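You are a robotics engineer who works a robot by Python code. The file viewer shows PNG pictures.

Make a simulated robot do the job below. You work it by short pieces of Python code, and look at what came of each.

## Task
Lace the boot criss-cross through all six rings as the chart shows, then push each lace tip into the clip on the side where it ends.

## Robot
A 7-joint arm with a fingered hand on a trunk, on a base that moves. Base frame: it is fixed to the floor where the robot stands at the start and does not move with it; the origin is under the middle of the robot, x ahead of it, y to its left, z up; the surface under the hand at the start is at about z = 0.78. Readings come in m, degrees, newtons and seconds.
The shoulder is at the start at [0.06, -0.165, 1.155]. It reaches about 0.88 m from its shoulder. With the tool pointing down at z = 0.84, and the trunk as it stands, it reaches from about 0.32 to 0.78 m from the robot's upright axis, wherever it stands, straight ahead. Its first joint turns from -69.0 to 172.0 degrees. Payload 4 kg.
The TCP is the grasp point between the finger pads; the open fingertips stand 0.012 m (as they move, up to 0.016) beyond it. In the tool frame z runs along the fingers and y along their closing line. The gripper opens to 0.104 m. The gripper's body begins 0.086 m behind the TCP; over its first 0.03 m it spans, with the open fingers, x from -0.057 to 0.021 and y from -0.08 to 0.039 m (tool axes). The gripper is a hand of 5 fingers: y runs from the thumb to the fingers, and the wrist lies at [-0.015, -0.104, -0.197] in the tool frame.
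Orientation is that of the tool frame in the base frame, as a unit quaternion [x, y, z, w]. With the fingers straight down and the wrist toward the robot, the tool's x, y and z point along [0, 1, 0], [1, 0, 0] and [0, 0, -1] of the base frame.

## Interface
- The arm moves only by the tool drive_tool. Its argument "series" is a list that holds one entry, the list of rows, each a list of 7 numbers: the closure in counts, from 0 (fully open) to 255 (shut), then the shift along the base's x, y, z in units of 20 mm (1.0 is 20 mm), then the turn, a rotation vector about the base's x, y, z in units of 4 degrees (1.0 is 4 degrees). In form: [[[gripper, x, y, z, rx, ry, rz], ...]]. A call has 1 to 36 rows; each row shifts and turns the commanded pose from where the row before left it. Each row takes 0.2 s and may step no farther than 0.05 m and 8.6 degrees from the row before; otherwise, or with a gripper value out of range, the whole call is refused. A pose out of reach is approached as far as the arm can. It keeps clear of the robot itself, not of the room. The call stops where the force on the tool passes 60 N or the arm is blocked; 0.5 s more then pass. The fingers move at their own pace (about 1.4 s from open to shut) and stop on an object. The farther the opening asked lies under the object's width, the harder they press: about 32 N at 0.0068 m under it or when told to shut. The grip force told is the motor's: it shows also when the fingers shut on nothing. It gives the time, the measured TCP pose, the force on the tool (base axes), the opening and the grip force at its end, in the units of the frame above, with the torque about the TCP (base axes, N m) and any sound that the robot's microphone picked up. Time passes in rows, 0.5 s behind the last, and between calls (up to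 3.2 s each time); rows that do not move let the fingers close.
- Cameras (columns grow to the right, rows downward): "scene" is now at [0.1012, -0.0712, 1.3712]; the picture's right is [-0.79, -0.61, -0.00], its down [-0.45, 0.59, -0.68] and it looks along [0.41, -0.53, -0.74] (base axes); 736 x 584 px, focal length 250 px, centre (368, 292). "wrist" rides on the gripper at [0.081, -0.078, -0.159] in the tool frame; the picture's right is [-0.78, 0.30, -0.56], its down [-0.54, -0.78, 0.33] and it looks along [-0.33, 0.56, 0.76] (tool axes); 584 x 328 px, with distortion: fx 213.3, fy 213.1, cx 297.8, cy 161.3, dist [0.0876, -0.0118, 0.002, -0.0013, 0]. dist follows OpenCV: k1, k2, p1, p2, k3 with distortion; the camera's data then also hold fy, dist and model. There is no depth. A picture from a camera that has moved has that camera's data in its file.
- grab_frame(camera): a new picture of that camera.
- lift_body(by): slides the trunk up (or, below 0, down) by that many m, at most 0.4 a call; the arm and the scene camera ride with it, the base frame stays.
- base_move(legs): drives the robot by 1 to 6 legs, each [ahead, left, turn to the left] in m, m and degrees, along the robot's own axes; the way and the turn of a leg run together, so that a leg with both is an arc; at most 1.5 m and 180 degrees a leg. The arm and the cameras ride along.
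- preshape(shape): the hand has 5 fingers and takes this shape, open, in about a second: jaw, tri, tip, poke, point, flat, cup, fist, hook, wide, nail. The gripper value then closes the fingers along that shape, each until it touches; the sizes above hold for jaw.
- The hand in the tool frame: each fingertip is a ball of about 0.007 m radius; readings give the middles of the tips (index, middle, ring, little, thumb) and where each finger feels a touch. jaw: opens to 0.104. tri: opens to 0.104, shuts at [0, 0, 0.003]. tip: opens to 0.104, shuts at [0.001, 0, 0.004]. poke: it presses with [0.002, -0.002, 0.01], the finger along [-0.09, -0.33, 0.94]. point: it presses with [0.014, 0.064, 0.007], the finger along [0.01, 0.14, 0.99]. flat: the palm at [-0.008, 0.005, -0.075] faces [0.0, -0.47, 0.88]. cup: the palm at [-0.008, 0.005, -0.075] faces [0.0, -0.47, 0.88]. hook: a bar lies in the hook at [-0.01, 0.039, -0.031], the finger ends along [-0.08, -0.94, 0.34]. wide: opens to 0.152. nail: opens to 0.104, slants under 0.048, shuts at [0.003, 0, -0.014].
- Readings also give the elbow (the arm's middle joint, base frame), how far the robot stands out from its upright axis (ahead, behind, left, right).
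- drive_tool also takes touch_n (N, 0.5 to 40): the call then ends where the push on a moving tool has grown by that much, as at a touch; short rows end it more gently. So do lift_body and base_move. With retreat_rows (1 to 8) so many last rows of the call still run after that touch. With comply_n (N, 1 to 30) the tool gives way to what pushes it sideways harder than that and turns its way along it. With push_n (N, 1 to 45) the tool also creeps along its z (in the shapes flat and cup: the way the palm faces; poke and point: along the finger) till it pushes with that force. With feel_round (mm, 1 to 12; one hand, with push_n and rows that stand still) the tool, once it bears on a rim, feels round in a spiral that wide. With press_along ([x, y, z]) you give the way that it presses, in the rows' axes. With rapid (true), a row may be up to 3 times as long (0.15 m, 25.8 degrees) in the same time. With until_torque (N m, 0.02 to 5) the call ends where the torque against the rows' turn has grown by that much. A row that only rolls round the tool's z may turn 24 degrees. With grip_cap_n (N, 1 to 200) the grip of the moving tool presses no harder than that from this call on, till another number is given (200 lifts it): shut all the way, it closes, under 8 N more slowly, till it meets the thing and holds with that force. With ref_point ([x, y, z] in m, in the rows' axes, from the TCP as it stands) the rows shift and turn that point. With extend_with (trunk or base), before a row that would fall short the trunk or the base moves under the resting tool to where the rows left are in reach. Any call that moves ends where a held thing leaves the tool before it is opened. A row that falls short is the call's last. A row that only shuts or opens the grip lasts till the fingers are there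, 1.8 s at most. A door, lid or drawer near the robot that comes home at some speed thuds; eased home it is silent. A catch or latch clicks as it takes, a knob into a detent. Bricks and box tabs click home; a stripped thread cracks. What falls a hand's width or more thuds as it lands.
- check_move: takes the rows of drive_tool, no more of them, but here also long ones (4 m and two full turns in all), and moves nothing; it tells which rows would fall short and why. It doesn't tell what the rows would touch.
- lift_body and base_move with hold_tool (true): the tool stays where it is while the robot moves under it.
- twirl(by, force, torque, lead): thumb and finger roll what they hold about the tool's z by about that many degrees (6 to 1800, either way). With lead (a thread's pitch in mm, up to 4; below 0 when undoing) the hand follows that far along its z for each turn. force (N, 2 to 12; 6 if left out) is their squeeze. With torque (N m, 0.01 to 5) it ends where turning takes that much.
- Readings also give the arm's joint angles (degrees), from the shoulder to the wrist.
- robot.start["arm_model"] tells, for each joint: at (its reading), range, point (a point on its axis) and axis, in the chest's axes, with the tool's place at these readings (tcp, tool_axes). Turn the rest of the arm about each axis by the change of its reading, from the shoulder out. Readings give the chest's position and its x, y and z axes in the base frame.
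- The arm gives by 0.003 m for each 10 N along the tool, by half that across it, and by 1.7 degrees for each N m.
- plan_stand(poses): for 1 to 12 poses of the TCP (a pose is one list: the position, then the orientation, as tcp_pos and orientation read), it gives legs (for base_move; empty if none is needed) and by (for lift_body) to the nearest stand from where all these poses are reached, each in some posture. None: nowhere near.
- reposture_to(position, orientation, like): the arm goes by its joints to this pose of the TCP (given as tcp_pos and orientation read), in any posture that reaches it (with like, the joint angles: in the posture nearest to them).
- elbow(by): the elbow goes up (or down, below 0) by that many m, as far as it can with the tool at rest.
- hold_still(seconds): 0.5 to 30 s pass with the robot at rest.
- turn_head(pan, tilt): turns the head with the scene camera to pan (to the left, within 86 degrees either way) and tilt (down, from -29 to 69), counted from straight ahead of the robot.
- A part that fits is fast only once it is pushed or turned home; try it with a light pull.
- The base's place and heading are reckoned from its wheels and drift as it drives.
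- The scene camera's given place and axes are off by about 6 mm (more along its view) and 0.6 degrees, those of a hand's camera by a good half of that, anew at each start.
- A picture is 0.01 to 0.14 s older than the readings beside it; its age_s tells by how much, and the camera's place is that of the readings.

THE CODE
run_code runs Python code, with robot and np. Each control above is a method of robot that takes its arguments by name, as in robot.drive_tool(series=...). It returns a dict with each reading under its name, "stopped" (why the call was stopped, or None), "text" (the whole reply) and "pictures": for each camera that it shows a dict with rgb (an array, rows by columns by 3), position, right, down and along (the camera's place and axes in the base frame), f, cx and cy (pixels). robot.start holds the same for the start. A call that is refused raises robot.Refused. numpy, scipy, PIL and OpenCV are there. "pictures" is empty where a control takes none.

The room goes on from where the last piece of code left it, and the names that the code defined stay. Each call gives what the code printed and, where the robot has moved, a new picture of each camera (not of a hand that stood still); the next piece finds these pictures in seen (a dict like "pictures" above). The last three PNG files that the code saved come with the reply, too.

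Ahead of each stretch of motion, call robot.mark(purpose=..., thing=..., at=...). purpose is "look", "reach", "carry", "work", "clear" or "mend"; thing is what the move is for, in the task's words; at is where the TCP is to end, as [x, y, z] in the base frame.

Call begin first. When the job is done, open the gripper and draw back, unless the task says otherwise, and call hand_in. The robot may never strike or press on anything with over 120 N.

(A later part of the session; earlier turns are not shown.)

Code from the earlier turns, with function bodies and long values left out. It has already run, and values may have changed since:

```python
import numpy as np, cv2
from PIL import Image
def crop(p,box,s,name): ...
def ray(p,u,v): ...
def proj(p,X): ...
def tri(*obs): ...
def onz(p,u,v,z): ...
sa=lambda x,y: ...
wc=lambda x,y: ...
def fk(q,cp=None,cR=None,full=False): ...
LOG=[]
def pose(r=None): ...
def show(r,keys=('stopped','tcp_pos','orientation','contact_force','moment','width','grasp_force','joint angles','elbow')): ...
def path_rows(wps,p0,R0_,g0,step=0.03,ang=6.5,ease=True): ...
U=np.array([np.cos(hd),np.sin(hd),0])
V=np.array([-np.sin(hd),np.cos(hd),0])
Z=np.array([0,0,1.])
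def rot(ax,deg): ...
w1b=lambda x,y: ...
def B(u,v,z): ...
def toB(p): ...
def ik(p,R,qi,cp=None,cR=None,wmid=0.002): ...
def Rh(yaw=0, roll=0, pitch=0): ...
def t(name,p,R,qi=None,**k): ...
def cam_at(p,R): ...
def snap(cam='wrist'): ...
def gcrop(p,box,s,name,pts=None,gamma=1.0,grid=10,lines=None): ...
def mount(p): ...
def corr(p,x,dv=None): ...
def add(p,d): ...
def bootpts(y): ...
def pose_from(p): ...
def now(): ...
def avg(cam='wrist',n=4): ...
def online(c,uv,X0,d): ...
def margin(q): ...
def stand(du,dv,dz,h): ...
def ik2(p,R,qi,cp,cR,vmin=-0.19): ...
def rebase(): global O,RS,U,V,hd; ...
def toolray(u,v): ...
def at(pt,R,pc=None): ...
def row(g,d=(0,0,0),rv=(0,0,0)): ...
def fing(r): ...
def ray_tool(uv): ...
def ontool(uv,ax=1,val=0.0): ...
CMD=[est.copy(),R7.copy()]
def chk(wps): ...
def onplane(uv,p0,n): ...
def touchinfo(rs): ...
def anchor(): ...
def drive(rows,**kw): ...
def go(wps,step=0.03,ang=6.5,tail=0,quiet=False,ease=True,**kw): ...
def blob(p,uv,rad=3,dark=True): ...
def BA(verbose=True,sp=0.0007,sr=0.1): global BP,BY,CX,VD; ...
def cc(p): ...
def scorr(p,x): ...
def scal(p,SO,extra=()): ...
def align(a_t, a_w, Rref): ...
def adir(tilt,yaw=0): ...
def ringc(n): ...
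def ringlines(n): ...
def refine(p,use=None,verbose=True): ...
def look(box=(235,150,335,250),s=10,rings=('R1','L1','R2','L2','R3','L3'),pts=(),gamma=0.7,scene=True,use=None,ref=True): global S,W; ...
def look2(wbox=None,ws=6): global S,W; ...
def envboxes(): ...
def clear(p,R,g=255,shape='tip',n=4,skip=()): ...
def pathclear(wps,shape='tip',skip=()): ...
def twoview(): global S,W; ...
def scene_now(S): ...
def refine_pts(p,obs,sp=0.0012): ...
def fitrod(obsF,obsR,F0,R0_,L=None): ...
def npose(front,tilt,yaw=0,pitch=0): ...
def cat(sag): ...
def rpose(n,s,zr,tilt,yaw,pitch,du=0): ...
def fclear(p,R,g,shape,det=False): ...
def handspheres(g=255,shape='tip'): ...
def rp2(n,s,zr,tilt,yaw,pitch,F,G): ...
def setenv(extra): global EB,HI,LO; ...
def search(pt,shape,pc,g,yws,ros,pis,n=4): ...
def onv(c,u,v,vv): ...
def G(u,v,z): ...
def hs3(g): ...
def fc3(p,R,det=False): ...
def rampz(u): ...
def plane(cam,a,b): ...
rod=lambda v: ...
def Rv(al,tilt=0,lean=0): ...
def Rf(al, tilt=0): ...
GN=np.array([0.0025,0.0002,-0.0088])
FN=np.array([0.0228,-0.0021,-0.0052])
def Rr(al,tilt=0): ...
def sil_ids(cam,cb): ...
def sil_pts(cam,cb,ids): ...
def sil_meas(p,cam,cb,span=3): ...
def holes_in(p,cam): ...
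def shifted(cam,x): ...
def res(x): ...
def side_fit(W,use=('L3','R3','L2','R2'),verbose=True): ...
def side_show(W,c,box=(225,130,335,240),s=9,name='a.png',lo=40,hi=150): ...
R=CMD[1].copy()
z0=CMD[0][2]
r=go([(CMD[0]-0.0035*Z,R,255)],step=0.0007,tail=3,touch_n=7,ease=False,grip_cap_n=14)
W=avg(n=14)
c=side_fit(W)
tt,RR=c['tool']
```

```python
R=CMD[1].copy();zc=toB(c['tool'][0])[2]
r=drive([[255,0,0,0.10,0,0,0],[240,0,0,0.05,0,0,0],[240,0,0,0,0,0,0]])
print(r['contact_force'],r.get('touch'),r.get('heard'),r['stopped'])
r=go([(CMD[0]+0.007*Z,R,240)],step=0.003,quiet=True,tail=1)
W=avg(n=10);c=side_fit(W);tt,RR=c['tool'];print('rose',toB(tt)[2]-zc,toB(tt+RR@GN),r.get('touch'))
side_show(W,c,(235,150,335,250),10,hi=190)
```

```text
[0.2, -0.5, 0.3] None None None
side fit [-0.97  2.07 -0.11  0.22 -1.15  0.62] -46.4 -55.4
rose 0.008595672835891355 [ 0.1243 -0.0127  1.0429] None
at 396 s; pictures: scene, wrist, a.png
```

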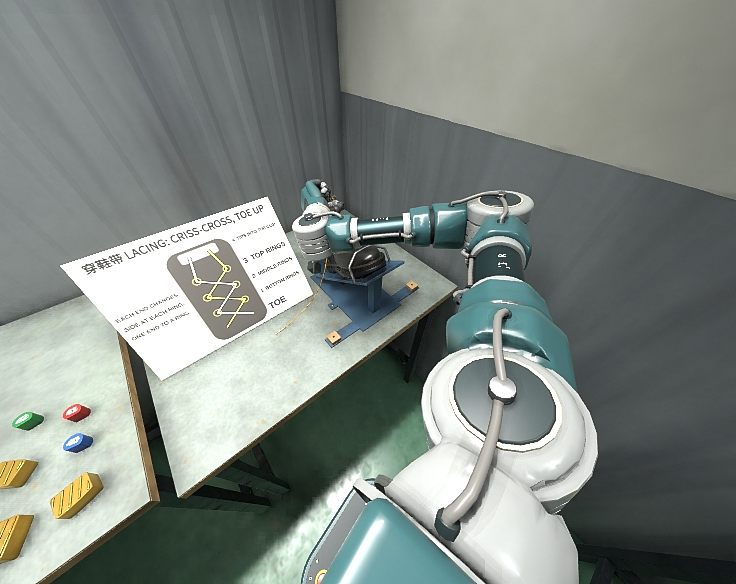

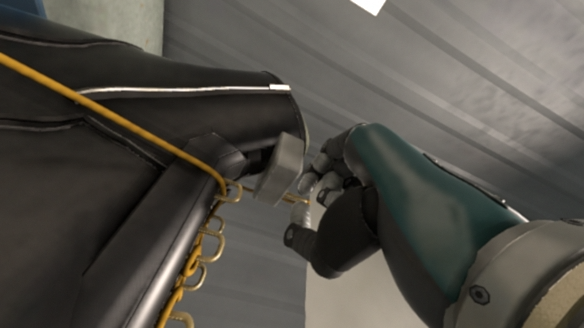

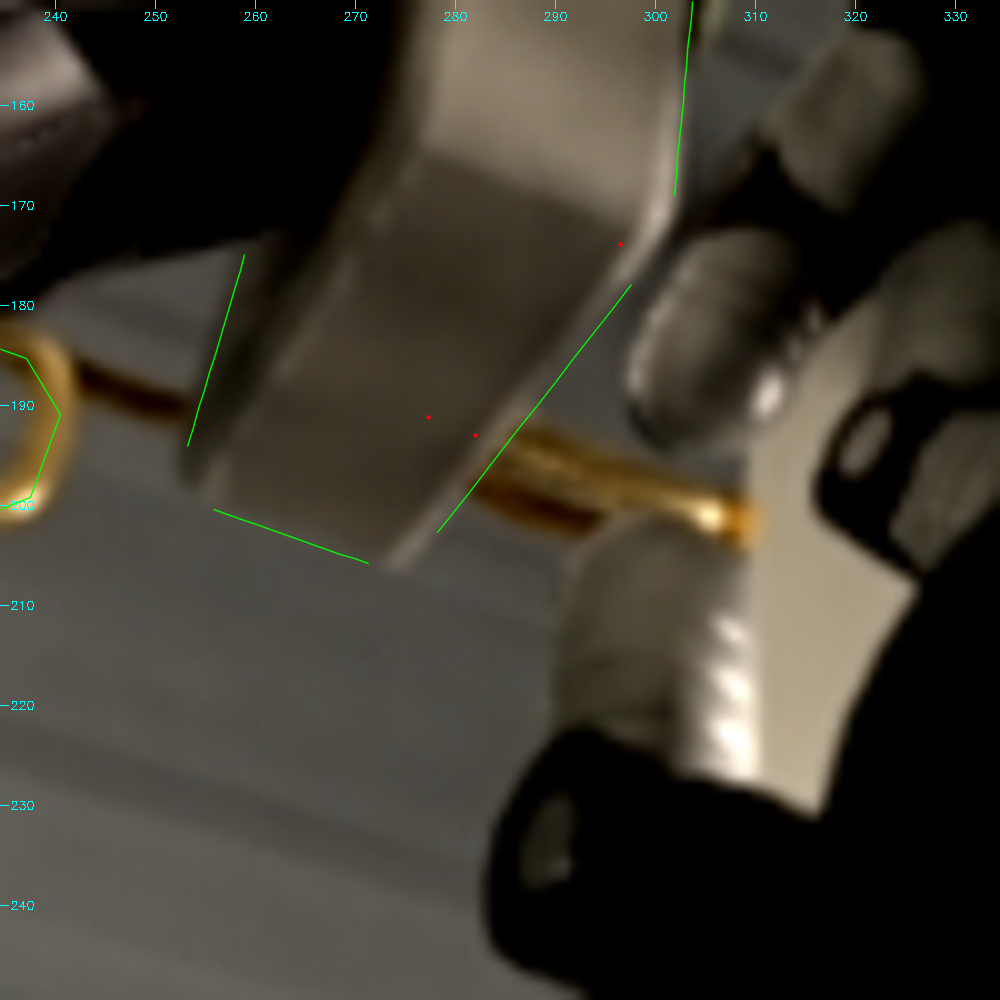

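```python
r=drive([[255]+list((0.0003*U-0.0006*V)/0.02)+[0,0,0],[255,0,0,0,0,0,0],[255,0,0,0,0,0,0]],grip_cap_n=10)
print(r['fingertips'][0],r['fingertips'][4],r.get('touch'),r.get('mean force'))
W=avg(n=10);c=side_fit(W);za=toB(c['tool'][0])[2];z0=CMD[0][2]
r=go([(CMD[0]-0.008*Z,R,255)],step=0.0008,tail=3,touch_n=8,ease=False)
W=avg(n=10);c=side_fit(W);tt,RR=c['tool'];print('sank',za-toB(tt)[2],(CMD[0][2]-z0),toB(tt+RR@GN),r.get('touch'))
side_show(W,c,(235,150,335,250),10,hi=190)
```

```text
[0.0052, 0.0059, -0.0128] [0.0029, -0.0075, -0.0153] [[0.002, 0.0012, -0.0087], None, None, None, [0.0011, -0.0036, -0.0076]] [0.39, 0.65, 1.18]
side fit [-1.75  1.98 -0.7   0.06 -1.32  0.81] -45.5 -52.6
{'stopped': None, 'tcp_pos': [0.5522, -0.5166, 1.0378], 'orientation': [0.551, 0.53, -0.41, 0.497], 'contact_force': [0.1, 1.0, 5.6], 'moment': [0.07, 0.01, -0.01], 'width': 0.0001, 'grasp_force': 9.4, 'joint angles': [73.1, 75.7, -84.9, 109.4, -5.3, -82.6, 20.0], 'elbow': [0.1609, -0.4906, 1.1301]}
{'mean force': [0.94, 0.88, 5.78], 'touch': [[0.0022, 0.0008, -0.0088], None, None, None, [-0.0003, -0.0032, -0.0075]], "joints allow a turn about the tool's z of": [190.0, -170.0]}
reading-cmd mm [1.2 1.5 2.4] at [ 0.1277 -0.024   1.0354]
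side fit [-1.1   1.23  0.16 -0.2  -0.65  0.53] -46.8 -45.4
sank 0.006427146650225479 -0.008000000000000007 [ 0.1263 -0.0138  1.0368] [[0.0022, 0.0008, -0.0088], None, None, None, [-0.0003, -0.0032, -0.0075]]
at 400 s; pictures: scene, wrist, a.png
```

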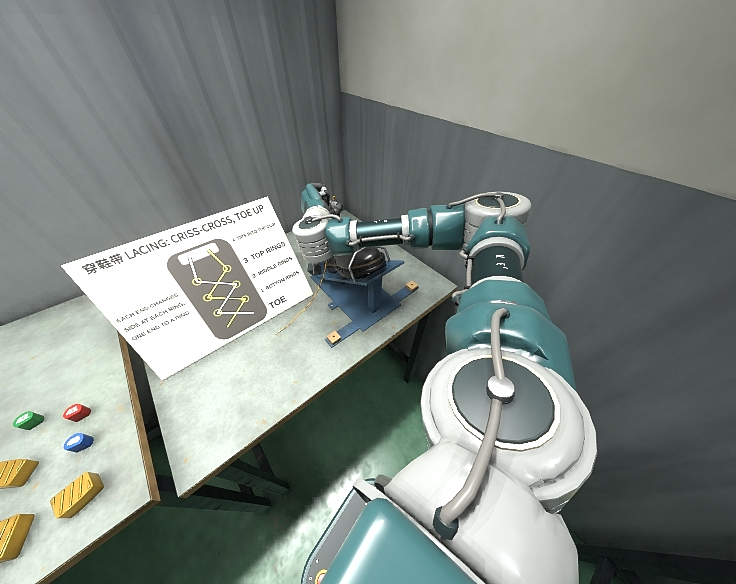

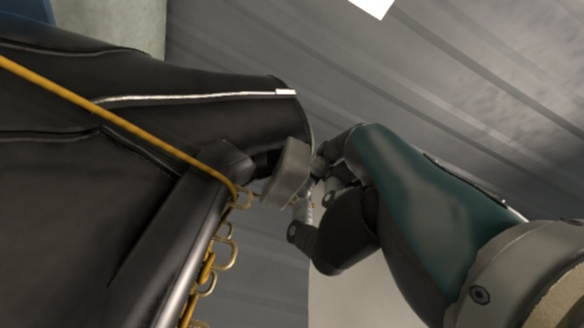

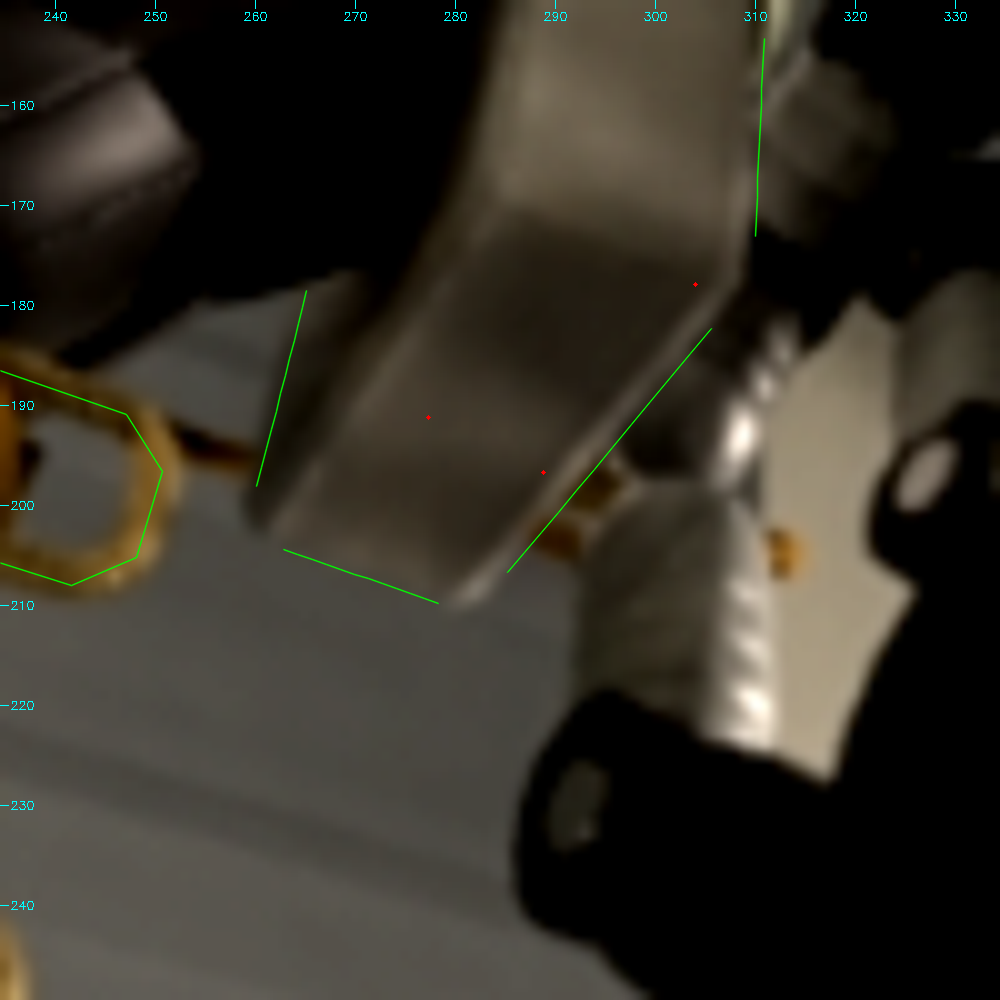

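```python
def top_z(c,uv,hole):
    o,d=ray(c,*uv);h=BP[hole];t_=((h-o)[:2]@d[:2])/(d[:2]@d[:2]);return (o+t_*d)[2]
print('lace top z pressed',top_z(c,(314.5,205),'clipR'))
r=go([(CMD[0]+0.003*Z,R,255)],step=0.001,tail=3,ease=False,quiet=True);print(r.get('mean force'))
r=go([(CMD[0]+0.005*Z,R,255)],step=0.0007,tail=3,touch_n=2.8,ease=False)
W=avg(n=10);c=side_fit(W);tt,RR=c['tool'];print(toB(tt+RR@GN),r.get('touch'))
side_show(W,c,(235,150,335,250),10,hi=190)
```

```text
lace top z pressed 1.050932177620944
[0.59, 1.87, -0.06]
{'stopped': None, 'tcp_pos': [0.5519, -0.5188, 1.0421], 'orientation': [0.55, 0.531, -0.412, 0.496], 'contact_force': [0.2, 0.1, -0.4], 'moment': [-0.02, 0.05, -0.05], 'width': 0.0001, 'grasp_force': 10.2, 'joint angles': [73.5, 76.0, -84.5, 110.1, -4.7, -83.0, 18.9], 'elbow': [0.1587, -0.4944, 1.1304]}
{'mean force': [0.97, 0.24, 0.04], 'touch': [[0.0015, 0.0013, -0.0094], None, None, None, [0.0038, -0.0029, -0.0087]], "joints allow a turn about the tool's z of": [190.0, -170.0]}
reading-cmd mm [ 0.9 -0.7 -1.3] at [ 0.1277 -0.024   1.0434]
side fit [-0.1   1.62 -0.35  0.04 -0.55  0.44] -45.8 -43.3
[ 0.1256 -0.0133  1.0414] [[0.0015, 0.0013, -0.0094], None, None, None, [0.0038, -0.0029, -0.0087]]
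at 405 s; pictures: scene, wrist, a.png
```

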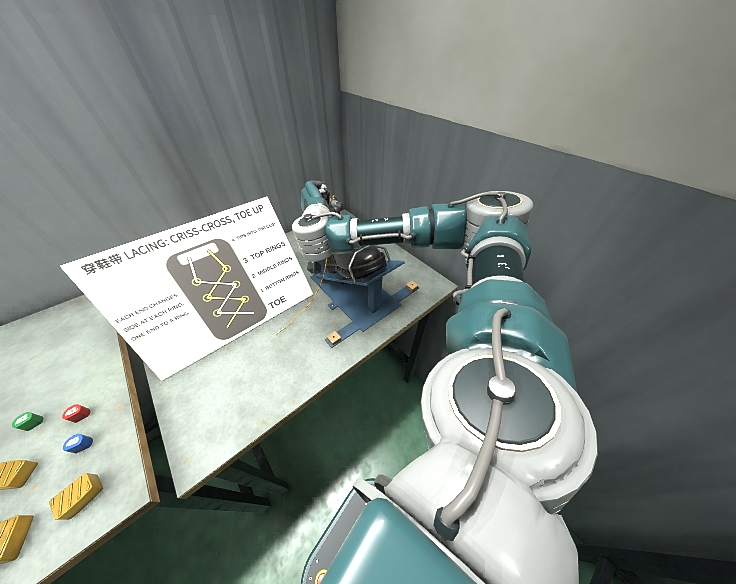

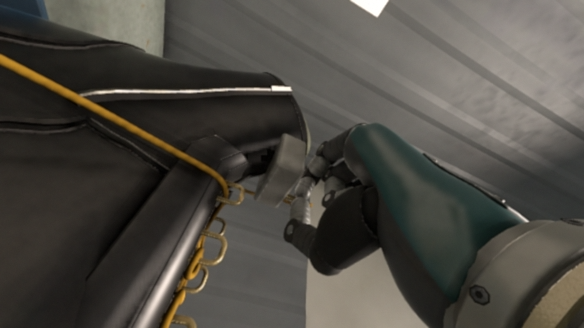

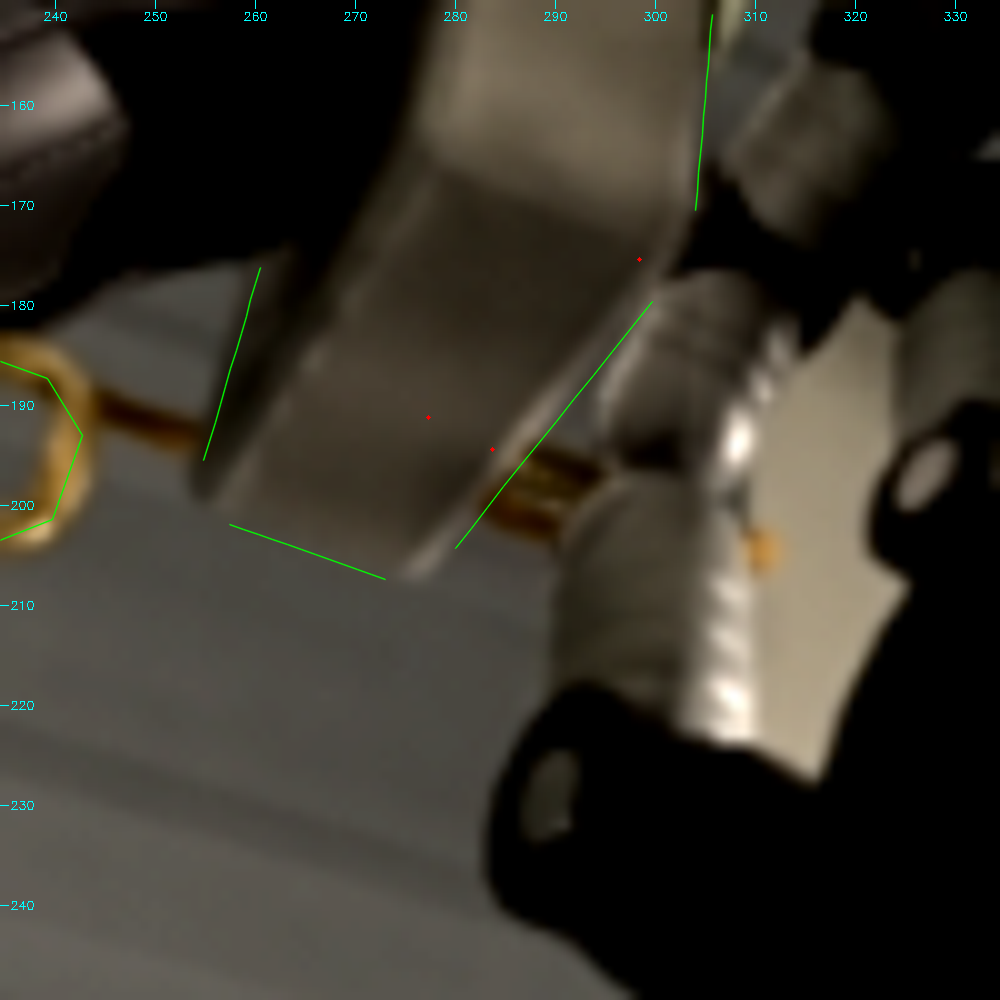

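```python
print('lace top z',top_z(c,(312.7,204.6),'clipR'))
r=go([(CMD[0]+0.0025*Z,R,255)],step=0.0005,tail=4,touch_n=2.5,ease=False)
W=avg(n=10);c=side_fit(W);tt,RR=c['tool'];print(toB(tt+RR@GN),r.get('touch'))
side_show(W,c,(235,150,335,250),10,hi=190)
```

```text
lace top z 1.054192754280497
{'stopped': None, 'tcp_pos': [0.5516, -0.5188, 1.0463], 'orientation': [0.55, 0.53, -0.412, 0.497], 'contact_force': [-0.2, -0.1, 0.4], 'moment': [-0.04, 0.07, 0.02], 'width': 0.0001, 'grasp_force': 10.0, 'joint angles': [73.7, 76.1, -84.3, 110.2, -4.5, -83.0, 18.5], 'elbow': [0.1587, -0.4944, 1.1304]}
{'mean force': [-0.1, -0.29, -0.34], 'touch': [[0.0015, 0.0006, -0.009], None, None, None, [0.004, -0.0034, -0.0081]], "joints allow a turn about the tool's z of": [190.0, -170.0]}
reading-cmd mm [ 0.6 -0.7  0.4] at [ 0.1277 -0.024   1.0459]
side fit [ 0.12  2.53 -0.91  0.27 -1.47  0.83] -47.0 -54.6
[ 0.1252 -0.0125  1.0442] [[0.0015, 0.0006, -0.009], None, None, None, [0.004, -0.0034, -0.0081]]
at 407 s; pictures: scene, wrist, a.png
```

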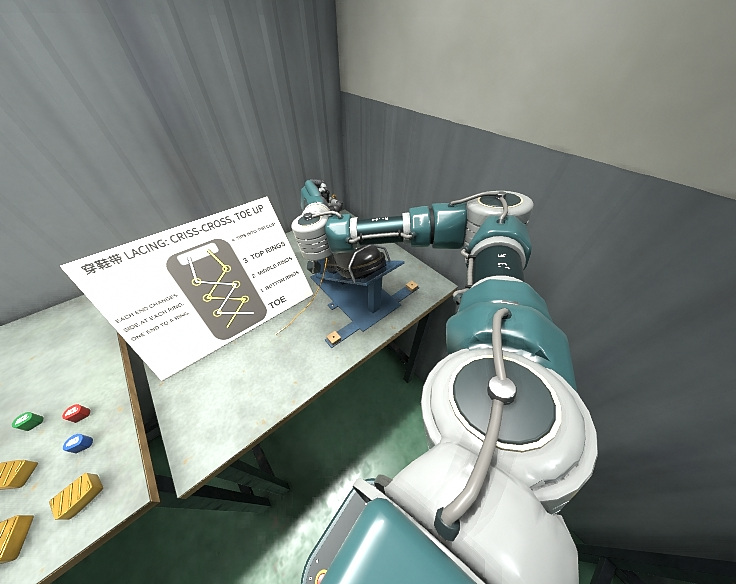

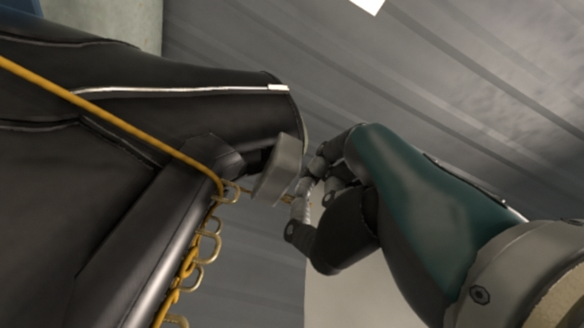

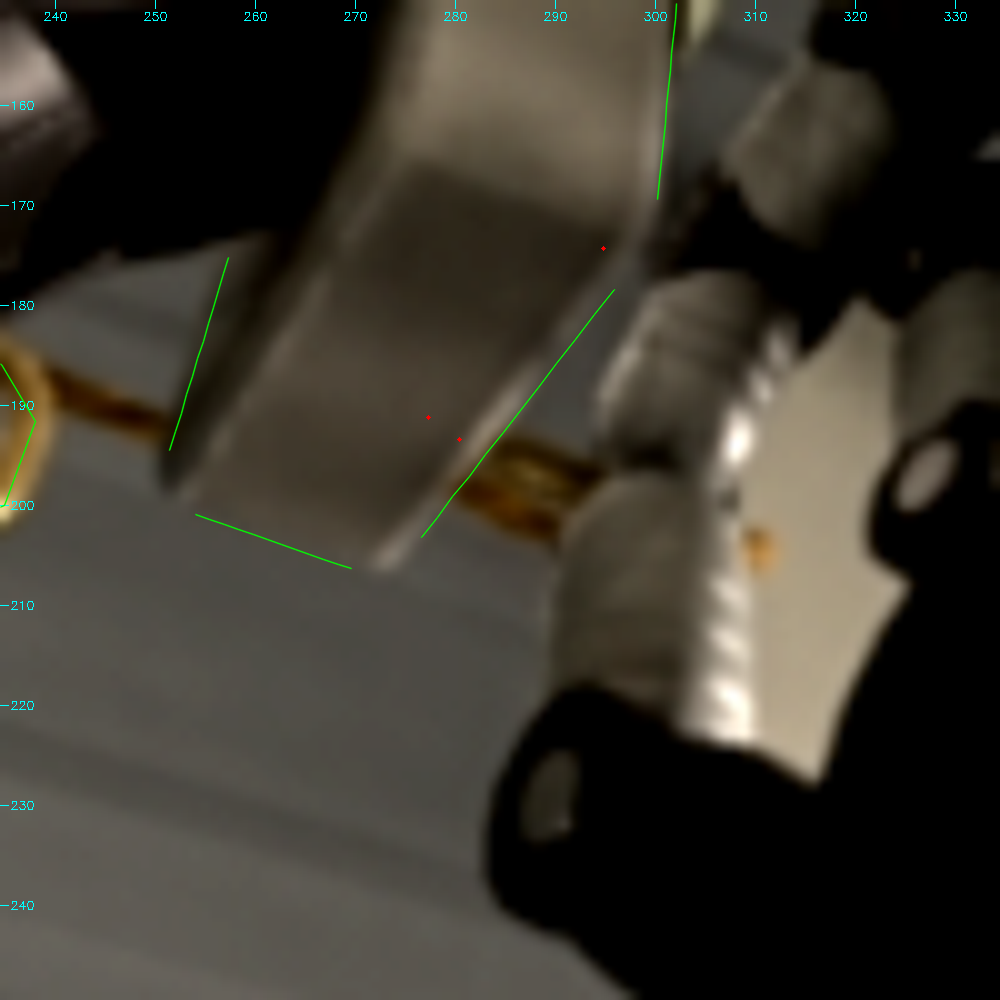

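```python
for i,l in enumerate(LOG):
    if 'heard' in l: print(i,l['time_s'],l['heard'])
for l in LOG[-11:]: print(l['time_s'],toB(np.array(l['tcp_pos'])),l['contact_force'],l.get('mean force'),l['moment'],l['grasp_force'],l.get('heard'),l['stopped'] and l['stopped'][:30])
print([l['text'] for l in LOG if 'heard' in l][-1])
print('lace top z',top_z(c,(312.5,204.6),'clipR'))
```

```text
181 393.2 snap
386.5 [ 0.1275 -0.0244  1.0532] [0.1, 0.1, -0.2] [0.15, -0.09, -0.05] [-0.03, -0.01, 0.04] 10.1 None None
389.1 [ 0.1271 -0.024   1.0436] [0.1, -0.3, -0.3] None [-0.01, -0.04, -0.04] 9.5 None stopped in row 10: the force o
391.2 [ 0.1284 -0.0228  1.0395] [1.1, -0.1, 5.9] [0.82, -0.85, 4.83] [0.02, 0.02, 0.02] 9.1 None None
393.2 [ 0.1295 -0.024   1.0372] [0.6, 1.6, 4.0] [0.51, 1.17, 4.38] [0.06, 0.01, 0.03] 8.7 snap None
394.9 [ 0.1285 -0.0242  1.037 ] [0.2, -0.5, 0.3] None [0.03, 0.01, 0.0] 0.1 None None
396.0 [ 0.1279 -0.0245  1.0454] [-0.4, -0.3, 0.2] None [-0.01, -0.02, -0.03] 0.1 None None
397.3 [ 0.1274 -0.0233  1.045 ] [1.4, 0.9, 1.7] [0.39, 0.65, 1.18] [0.03, 0.01, -0.02] 9.7 None None
400.3 [ 0.1285 -0.0223  1.0378] [0.1, 1.0, 5.6] [0.94, 0.88, 5.78] [0.07, 0.01, -0.01] 9.4 None None
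401.6 [ 0.1302 -0.0234  1.0379] [0.6, 1.8, 0.3] [0.59, 1.87, -0.06] [-0.04, 0.01, -0.01] 9.8 None None
404.7 [ 0.1287 -0.0245  1.0421] [0.2, 0.1, -0.4] [0.97, 0.24, 0.04] [-0.02, 0.05, -0.05] 10.2 None None
406.8 [ 0.1284 -0.0245  1.0463] [-0.2, -0.1, 0.4] [-0.1, -0.29, -0.34] [-0.04, 0.07, 0.02] 10.0 None None
time_s: 393.2
tcp_pos: [0.5528, -0.5185, 1.0372]
orientation: [0.551, 0.53, -0.411, 0.497]
contact_force: [0.6, 1.6, 4.0]
mean force: [0.51, 1.17, 4.38]
moment: [0.06, 0.01, 0.03]
width: 0.0001
grasp_force: 8.7
shape: nail
fingertips: [[0.0037, 0.0057, -0.0129], [-0.0079, -0.0029, -0.0562], [-0.025, -0.004, -0.0625], [-0.0352, -0.0064, -0.0686], [0.0021, -0.0067, -0.0152]]
touch: [[0.0035, 0.002, -0.0077], -, -, -, [0.0001, -0.0012, -0.0082]]
joint angles: [73.2, 75.9, -85.5, 109.6, -5.4, -82.7, 20.4]
elbow: [0.1575, -0.4907, 1.1303]
joints allow a turn about the tool's z of: [190.0, -170.0]
trunk travel left (down, up): [-0.654, 0.256]
robot x, y, heading: [0.0019, -0.0003, 0.1]
stands out: [0.6, 0.24, 0.24, 0.561]
chest position: [0.0023, -0.0021, 1.1586]
chest axes: [[1.0, 0.0002, -0.0014], [-0.0001, 1.0, 0.0031], [0.0014, -0.0031, 1.0]]
head pan, tilt: [-52.4, 47.3]
heard: snap
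lace top z 1.0571811074643451
at 407 s; pictures: none, as the robot has not moved
```

```python
robot.mark(purpose='work',thing='push the right lace tip home in the clip',at=list(map(float,CMD[0]-0.009*Z)))
zref=toB(c['tool'][0])[2]
for k,dz in enumerate((0.004,0.0015,0.0015,0.0015)):
    r=go([(CMD[0]-dz*Z,R,255)],step=0.001,tail=3,touch_n=10,ease=False,quiet=True)
    W=avg(n=6);c=side_fit(W,verbose=False);tt,RR=c['tool']
    print(k,'sank',round((zref-toB(tt)[2])*1000,1),toB(tt+RR@GN),np.array(r.get('mean force'))@np.array([U,V,Z]).T,r['moment'],r.get('heard'),r['stopped'])
    side_show(W,c,(270,175,330,225),8,name=f's{k}.png',hi=190)
im=Image.new('RGB',(960,800))
for k in range(4): im.paste(Image.open(f's{k}.png'),((k%2)*480,(k//2)*400))
im.save('a.png')
```

```text
0 sank 1.0 [ 0.125  -0.0132  1.0432] [0.3749 0.7502 3.39  ] [0.06, -0.01, -0.02] None None
1 sank 1.6 [ 0.1251 -0.0132  1.0426] [1.4867 0.1797 4.03  ] [0.04, -0.02, -0.02] None None
2 sank 2.4 [ 0.1254 -0.0134  1.0418] [1.1285 0.3146 4.84  ] [0.05, -0.02, -0.01] None None
3 sank 4.9 [ 0.1258 -0.0132  1.0393] [0.238  0.3096 4.23  ] [0.07, -0.01, 0.01] None None
at 412 s; pictures: scene, wrist, s2.png, s3.png, a.png
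```

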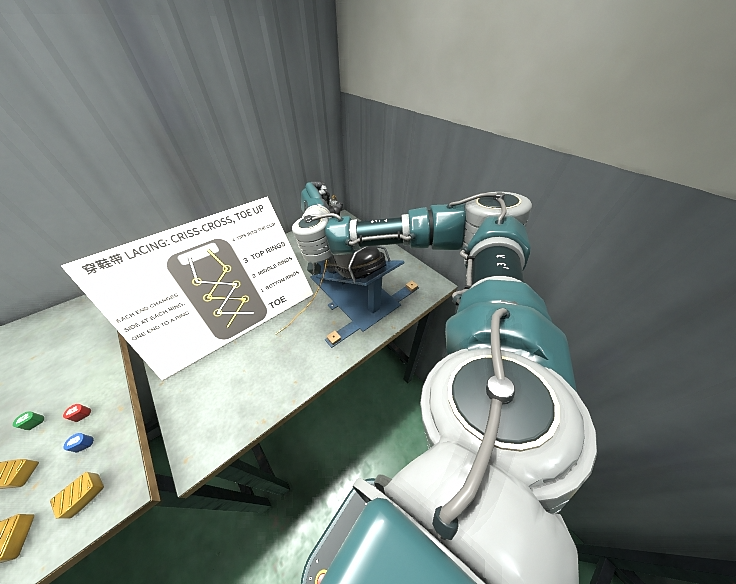

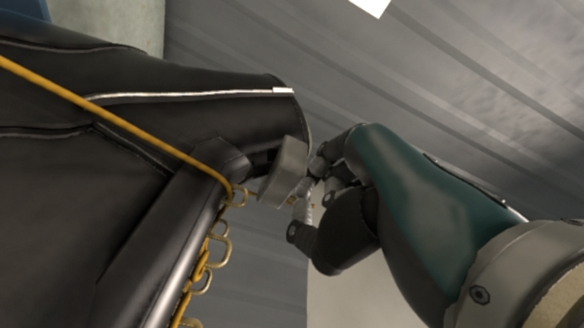

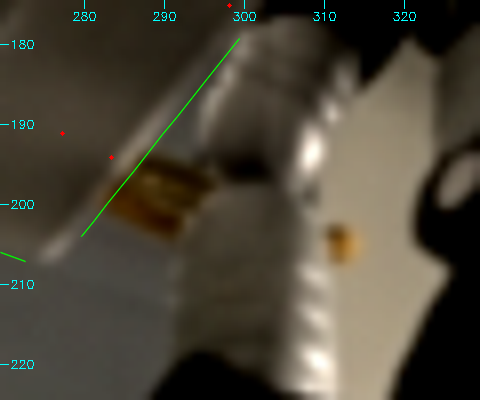

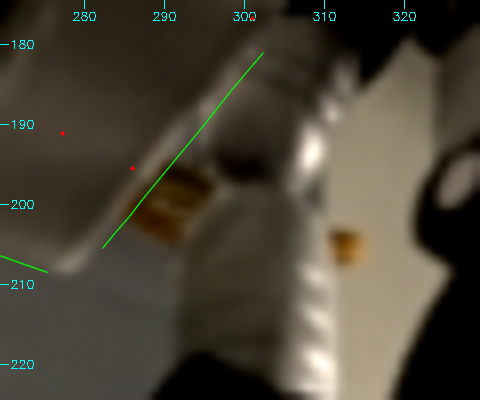

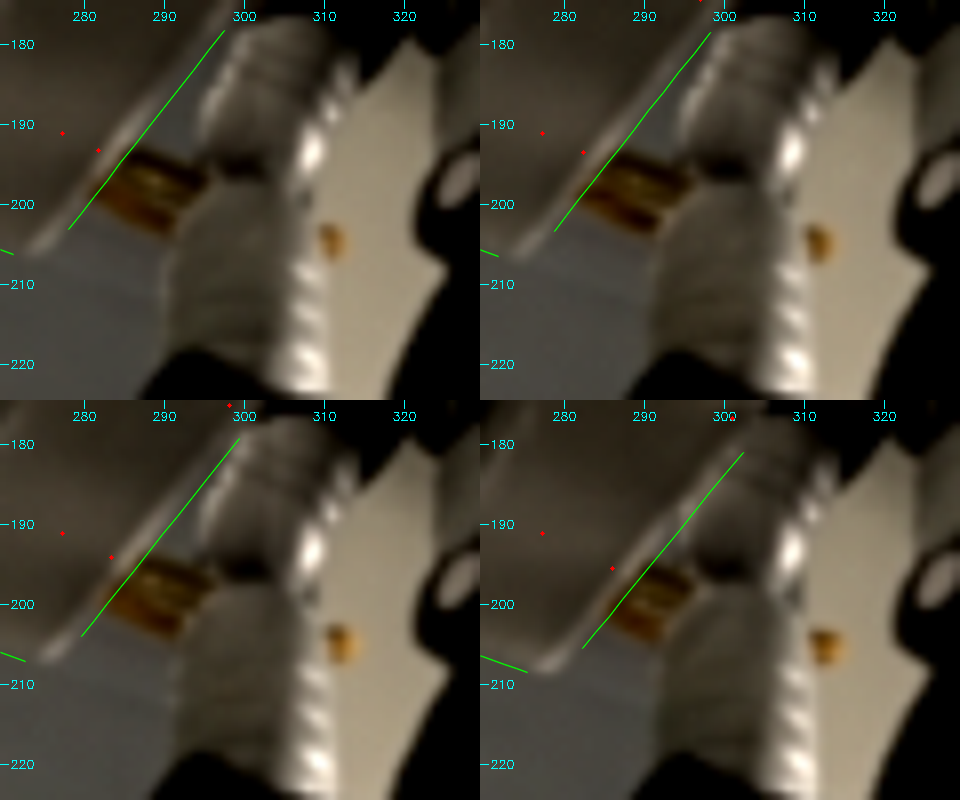

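```python
for k,dz in enumerate((0.0015,0.0015,0.0015)):
    r=go([(CMD[0]-dz*Z,R,255)],step=0.001,tail=3,touch_n=10,ease=False,quiet=True,grip_cap_n=20)
    W=avg(n=6);c=side_fit(W,verbose=False);tt,RR=c['tool']
    print(k,'sank',round((zref-toB(tt)[2])*1000,1),toB(tt+RR@GN),np.array(r.get('mean force'))@np.array([U,V,Z]).T,r['grasp_force'],r.get('heard'),r['stopped'],proj(c,BP['clipR']))
    side_show(W,c,(270,175,330,225),8,name=f's{k}.png',hi=190)
    if r.get('heard'): break
im=Image.new('RGB',(960,800))
for j in range(k+1): im.paste(Image.open(f's{j}.png'),((j%2)*480,(j//2)*400))
im.save('a.png')
```

```text
0 sank 6.5 [ 0.1258 -0.014   1.0377] [-0.2106  0.1167  3.94  ] 20.6 None None [[287.9989 195.7615]]
1 sank 7.4 [ 0.1266 -0.0166  1.0368] [0.0655 1.4904 5.38  ] 19.9 None None [[290.2337 195.1474]]
2 sank 8.0 [ 0.1262 -0.0148  1.0362] [-0.914   0.9224  7.31  ] 19.8 None None [[289.9439 196.2653]]
at 416 s; pictures: scene, wrist, s1.png, s2.png, a.png
```

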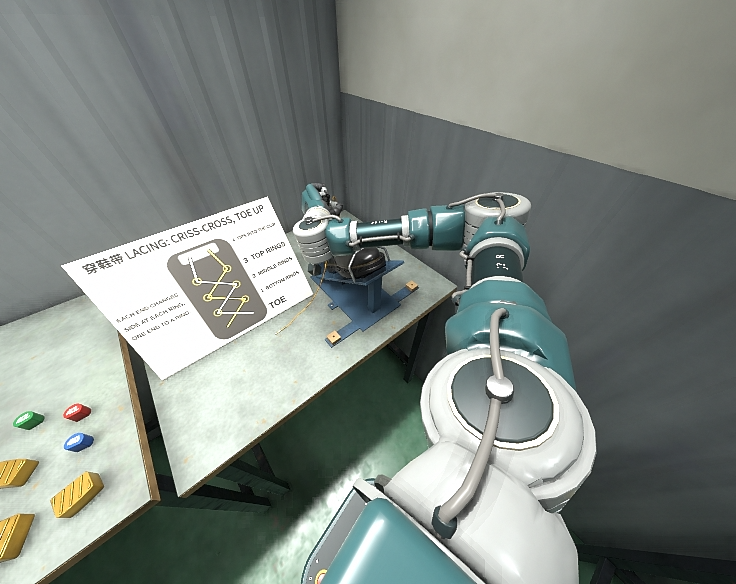

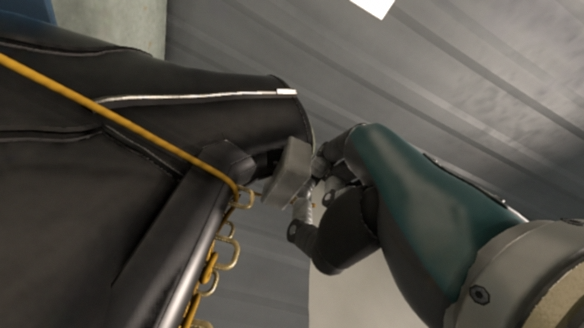

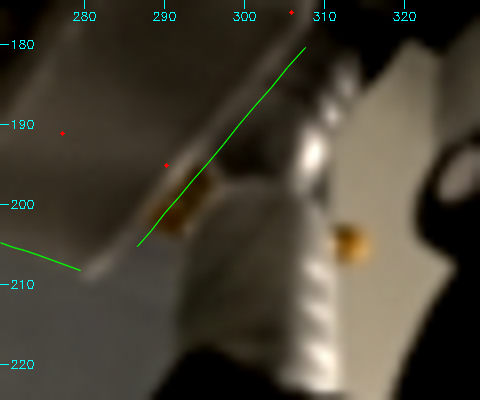

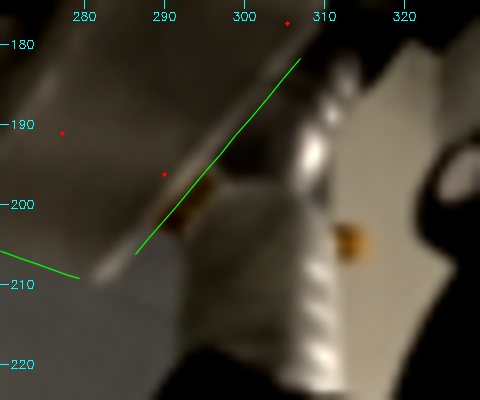

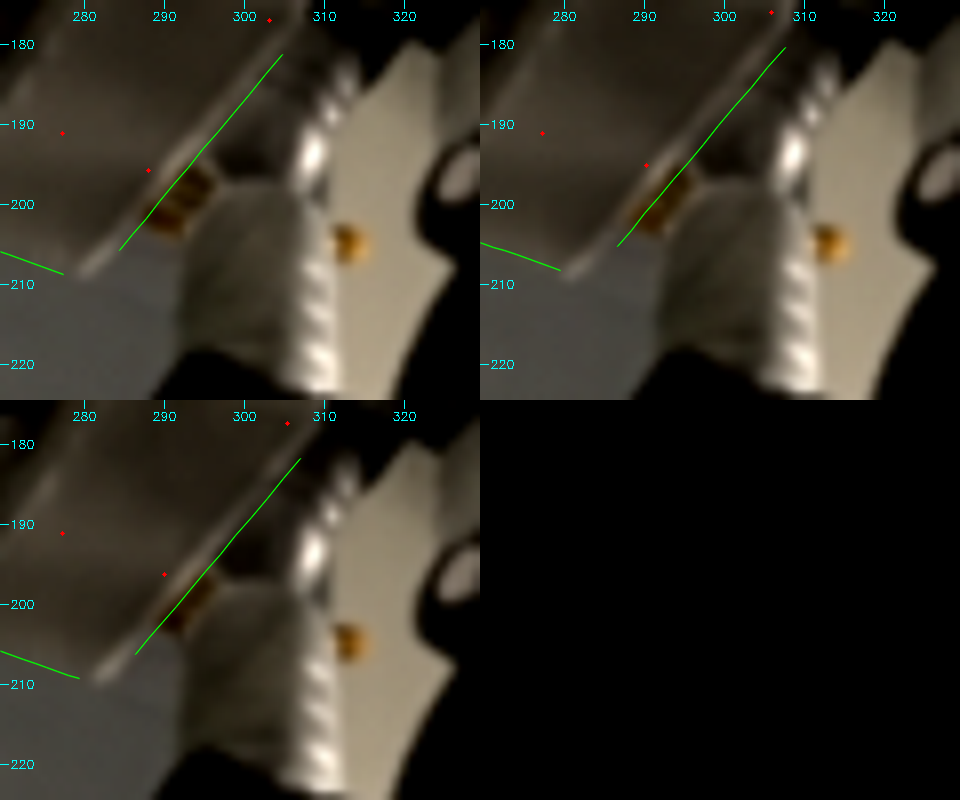

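```python
for k,dz in enumerate((0.0015,0.0015)):
    r=go([(CMD[0]-dz*Z,R,255)],step=0.001,tail=3,touch_n=6,ease=False,quiet=True)
    W=avg(n=6);c=side_fit(W,verbose=False);tt,RR=c['tool']
    print(k,'sank',round((zref-toB(tt)[2])*1000,1),toB(tt+RR@GN),np.array(r.get('mean force'))@np.array([U,V,Z]).T,r['grasp_force'],r.get('heard'),r['stopped'],proj(c,BP['clipR']),r['touch'])
    side_show(W,c,(270,175,330,225),8,name=f's{k}.png',hi=190)
    if r.get('heard'): break
im=Image.new('RGB',(960,400))
for j in range(k+1): im.paste(Image.open(f's{j}.png'),((j%2)*480,(j//2)*400))
im.save('a.png')
```

```text
0 sank 8.4 [ 0.1261 -0.0148  1.0358] [-0.1731 -0.2335  8.83  ] 20.3 None None [[290.4438 196.2883]] [[0.0028, 0.0006, -0.0097], None, None, None, [0.0041, -0.0036, -0.009]]
1 sank 9.1 [ 0.126  -0.0155  1.0351] [ 0.7654 -0.351  11.4   ] 20.4 None None [[291.5747 196.0818]] [[0.0027, 0.001, -0.0091], None, None, None, [0.005, -0.0023, -0.009]]
at 418 s; pictures: scene, wrist, s0.png, s1.png, a.png
```

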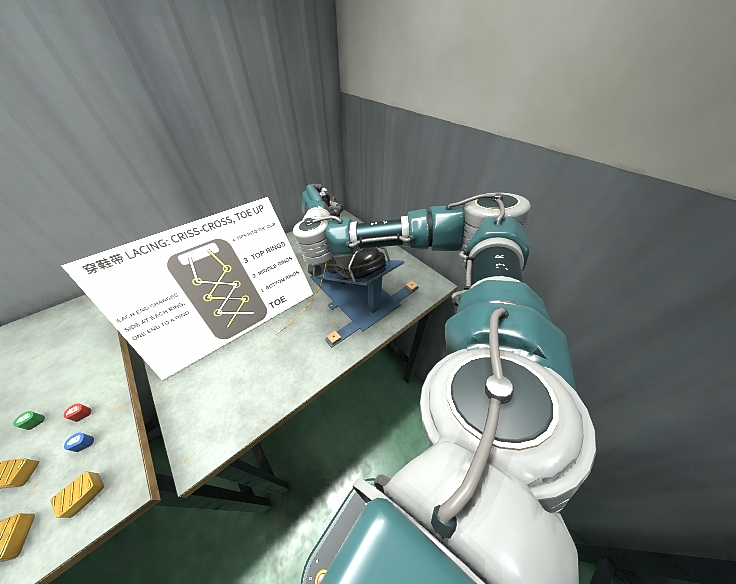

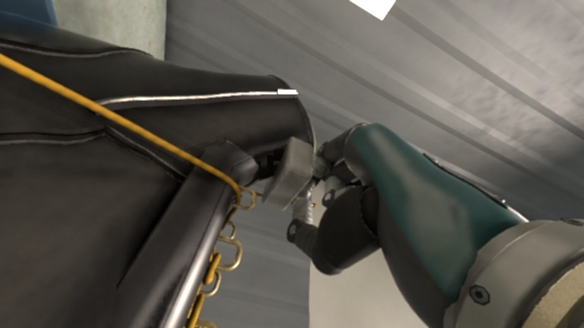

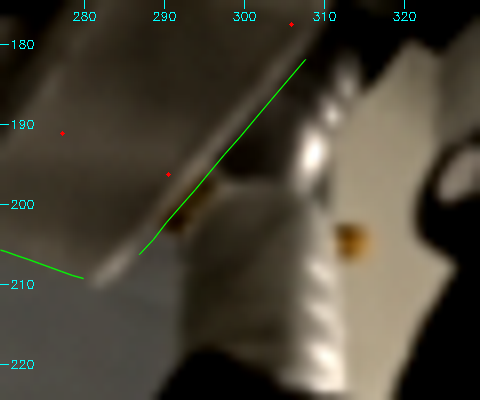

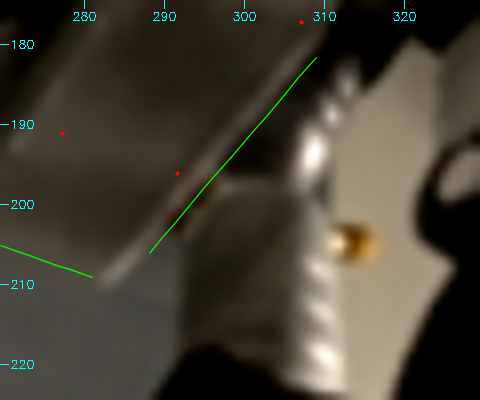

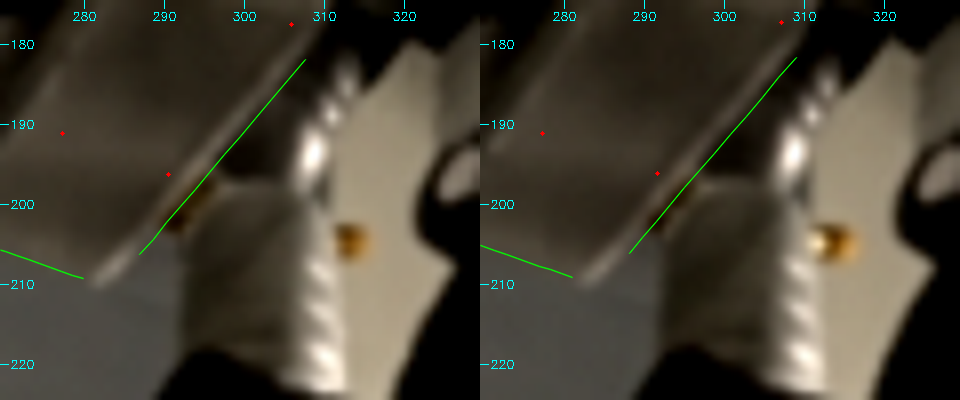

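```python
def frames(k):
    im=Image.new('RGB',(1440,400*((k+2)//3)))
    for j in range(k): im.paste(Image.open(f's{j}.png'),((j%3)*480,(j//3)*400))
    im.save('a.png')
for k,dz in enumerate((0.004,0.002,0.0015,0.0012,0.001,0.001)):
    r=go([(CMD[0]+dz*Z,R,255)],step=0.0015,tail=4,ease=False,quiet=True)
    W=avg(n=6);c=side_fit(W,verbose=False);tt,RR=c['tool'];f=np.array(r.get('mean force'))@np.array([U,V,Z]).T
    print(k,'sank',round((zref-toB(tt)[2])*1000,1),toB(tt+RR@GN),f,r.get('heard'),proj(c,BP['clipR']))
    side_show(W,c,(270,175,330,225),8,name=f's{k}.png',hi=190)
    if f[2]<-1.2 or zref-toB(tt)[2]<0.0058: break
frames(k+1)
```

```text
0 sank 8.7 [ 0.1261 -0.0152  1.0355] [-0.0841 -0.2648  4.92  ] None [[290.9719 196.1544]]
1 sank 8.2 [ 0.1257 -0.0138  1.036 ] [ 0.4567 -0.574   1.12  ] None [[289.7932 196.3907]]
2 sank 7.9 [ 0.1257 -0.0139  1.0363] [ 0.7908 -0.6015 -0.2   ] None [[289.5367 196.2013]]
3 sank 7.4 [ 0.1259 -0.0144  1.0368] [ 0.4597 -1.0447  0.01  ] None [[289.1867 195.8471]]
4 sank 6.5 [ 0.126  -0.0144  1.0377] [ 0.3218 -0.9322  0.07  ] None [[288.2771 195.5734]]
5 sank 5.4 [ 0.1269 -0.0169  1.0388] [-1.7618 -1.5122  0.07  ] None [[288.2489 194.3496]]
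at 426 s; pictures: scene, wrist, s4.png, s5.png, a.png
```

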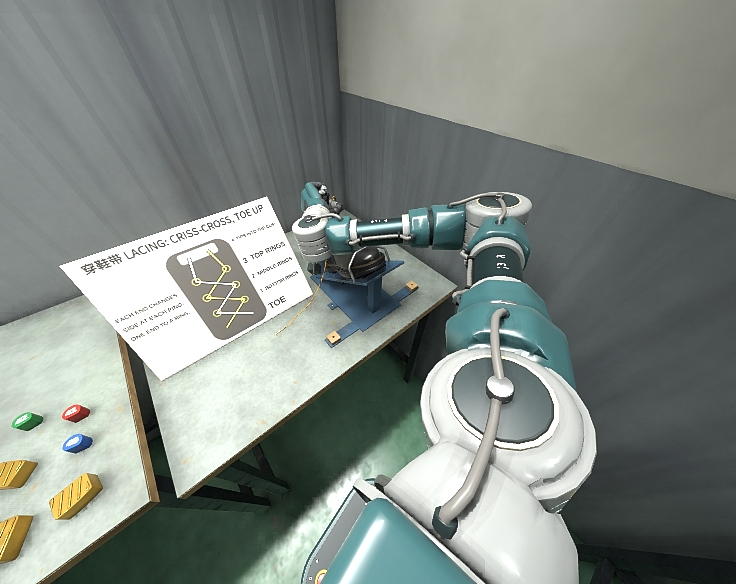

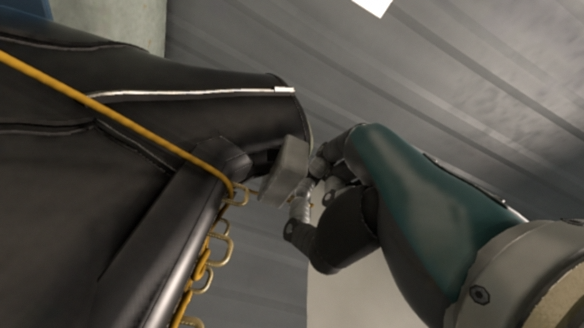

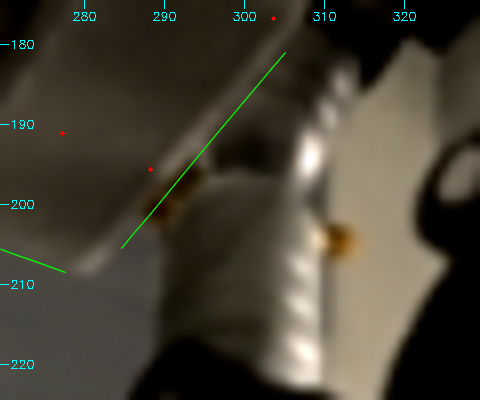

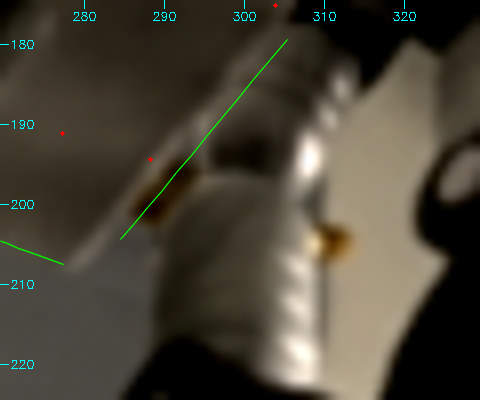

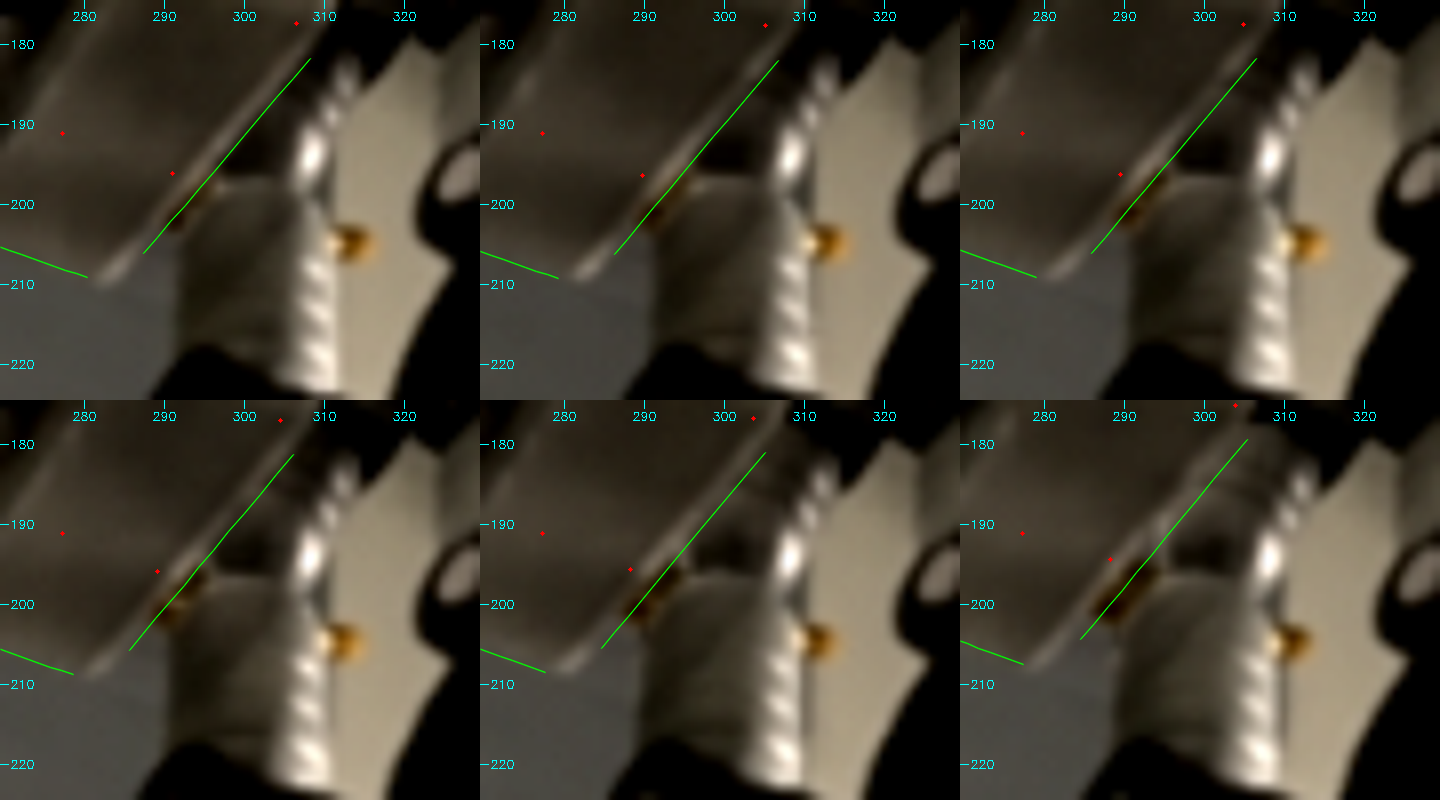

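```python
for k,dz in enumerate((0.001,0.001,0.001)):
    r=go([(CMD[0]+dz*Z,R,255)],step=0.0015,tail=5,ease=False,quiet=True)
    W=avg(n=6);c=side_fit(W,verbose=False);tt,RR=c['tool'];f=np.array(r.get('mean force'))@np.array([U,V,Z]).T
    print(k,'sank',round((zref-toB(tt)[2])*1000,1),toB(tt+RR@GN),f,r.get('heard'),proj(c,BP['clipR']))
    side_show(W,c,(270,175,330,225),8,name=f's{k}.png',hi=190)
    if f[2]<-1.0: break
frames(k+1)
```

```text
0 sank 4.4 [ 0.1257 -0.0142  1.0398] [-1.6642 -1.4903 -0.03  ] None [[285.8814 194.5567]]
1 sank 3.3 [ 0.1253 -0.0135  1.0409] [-0.3431 -2.6288  0.22  ] None [[284.4176 194.197 ]]
2 sank 2.1 [ 0.1254 -0.0137  1.0421] [-1.2431 -2.2259 -0.18  ] None [[283.2006 193.7182]]
at 430 s; pictures: scene, wrist, s1.png, s2.png, a.png
```

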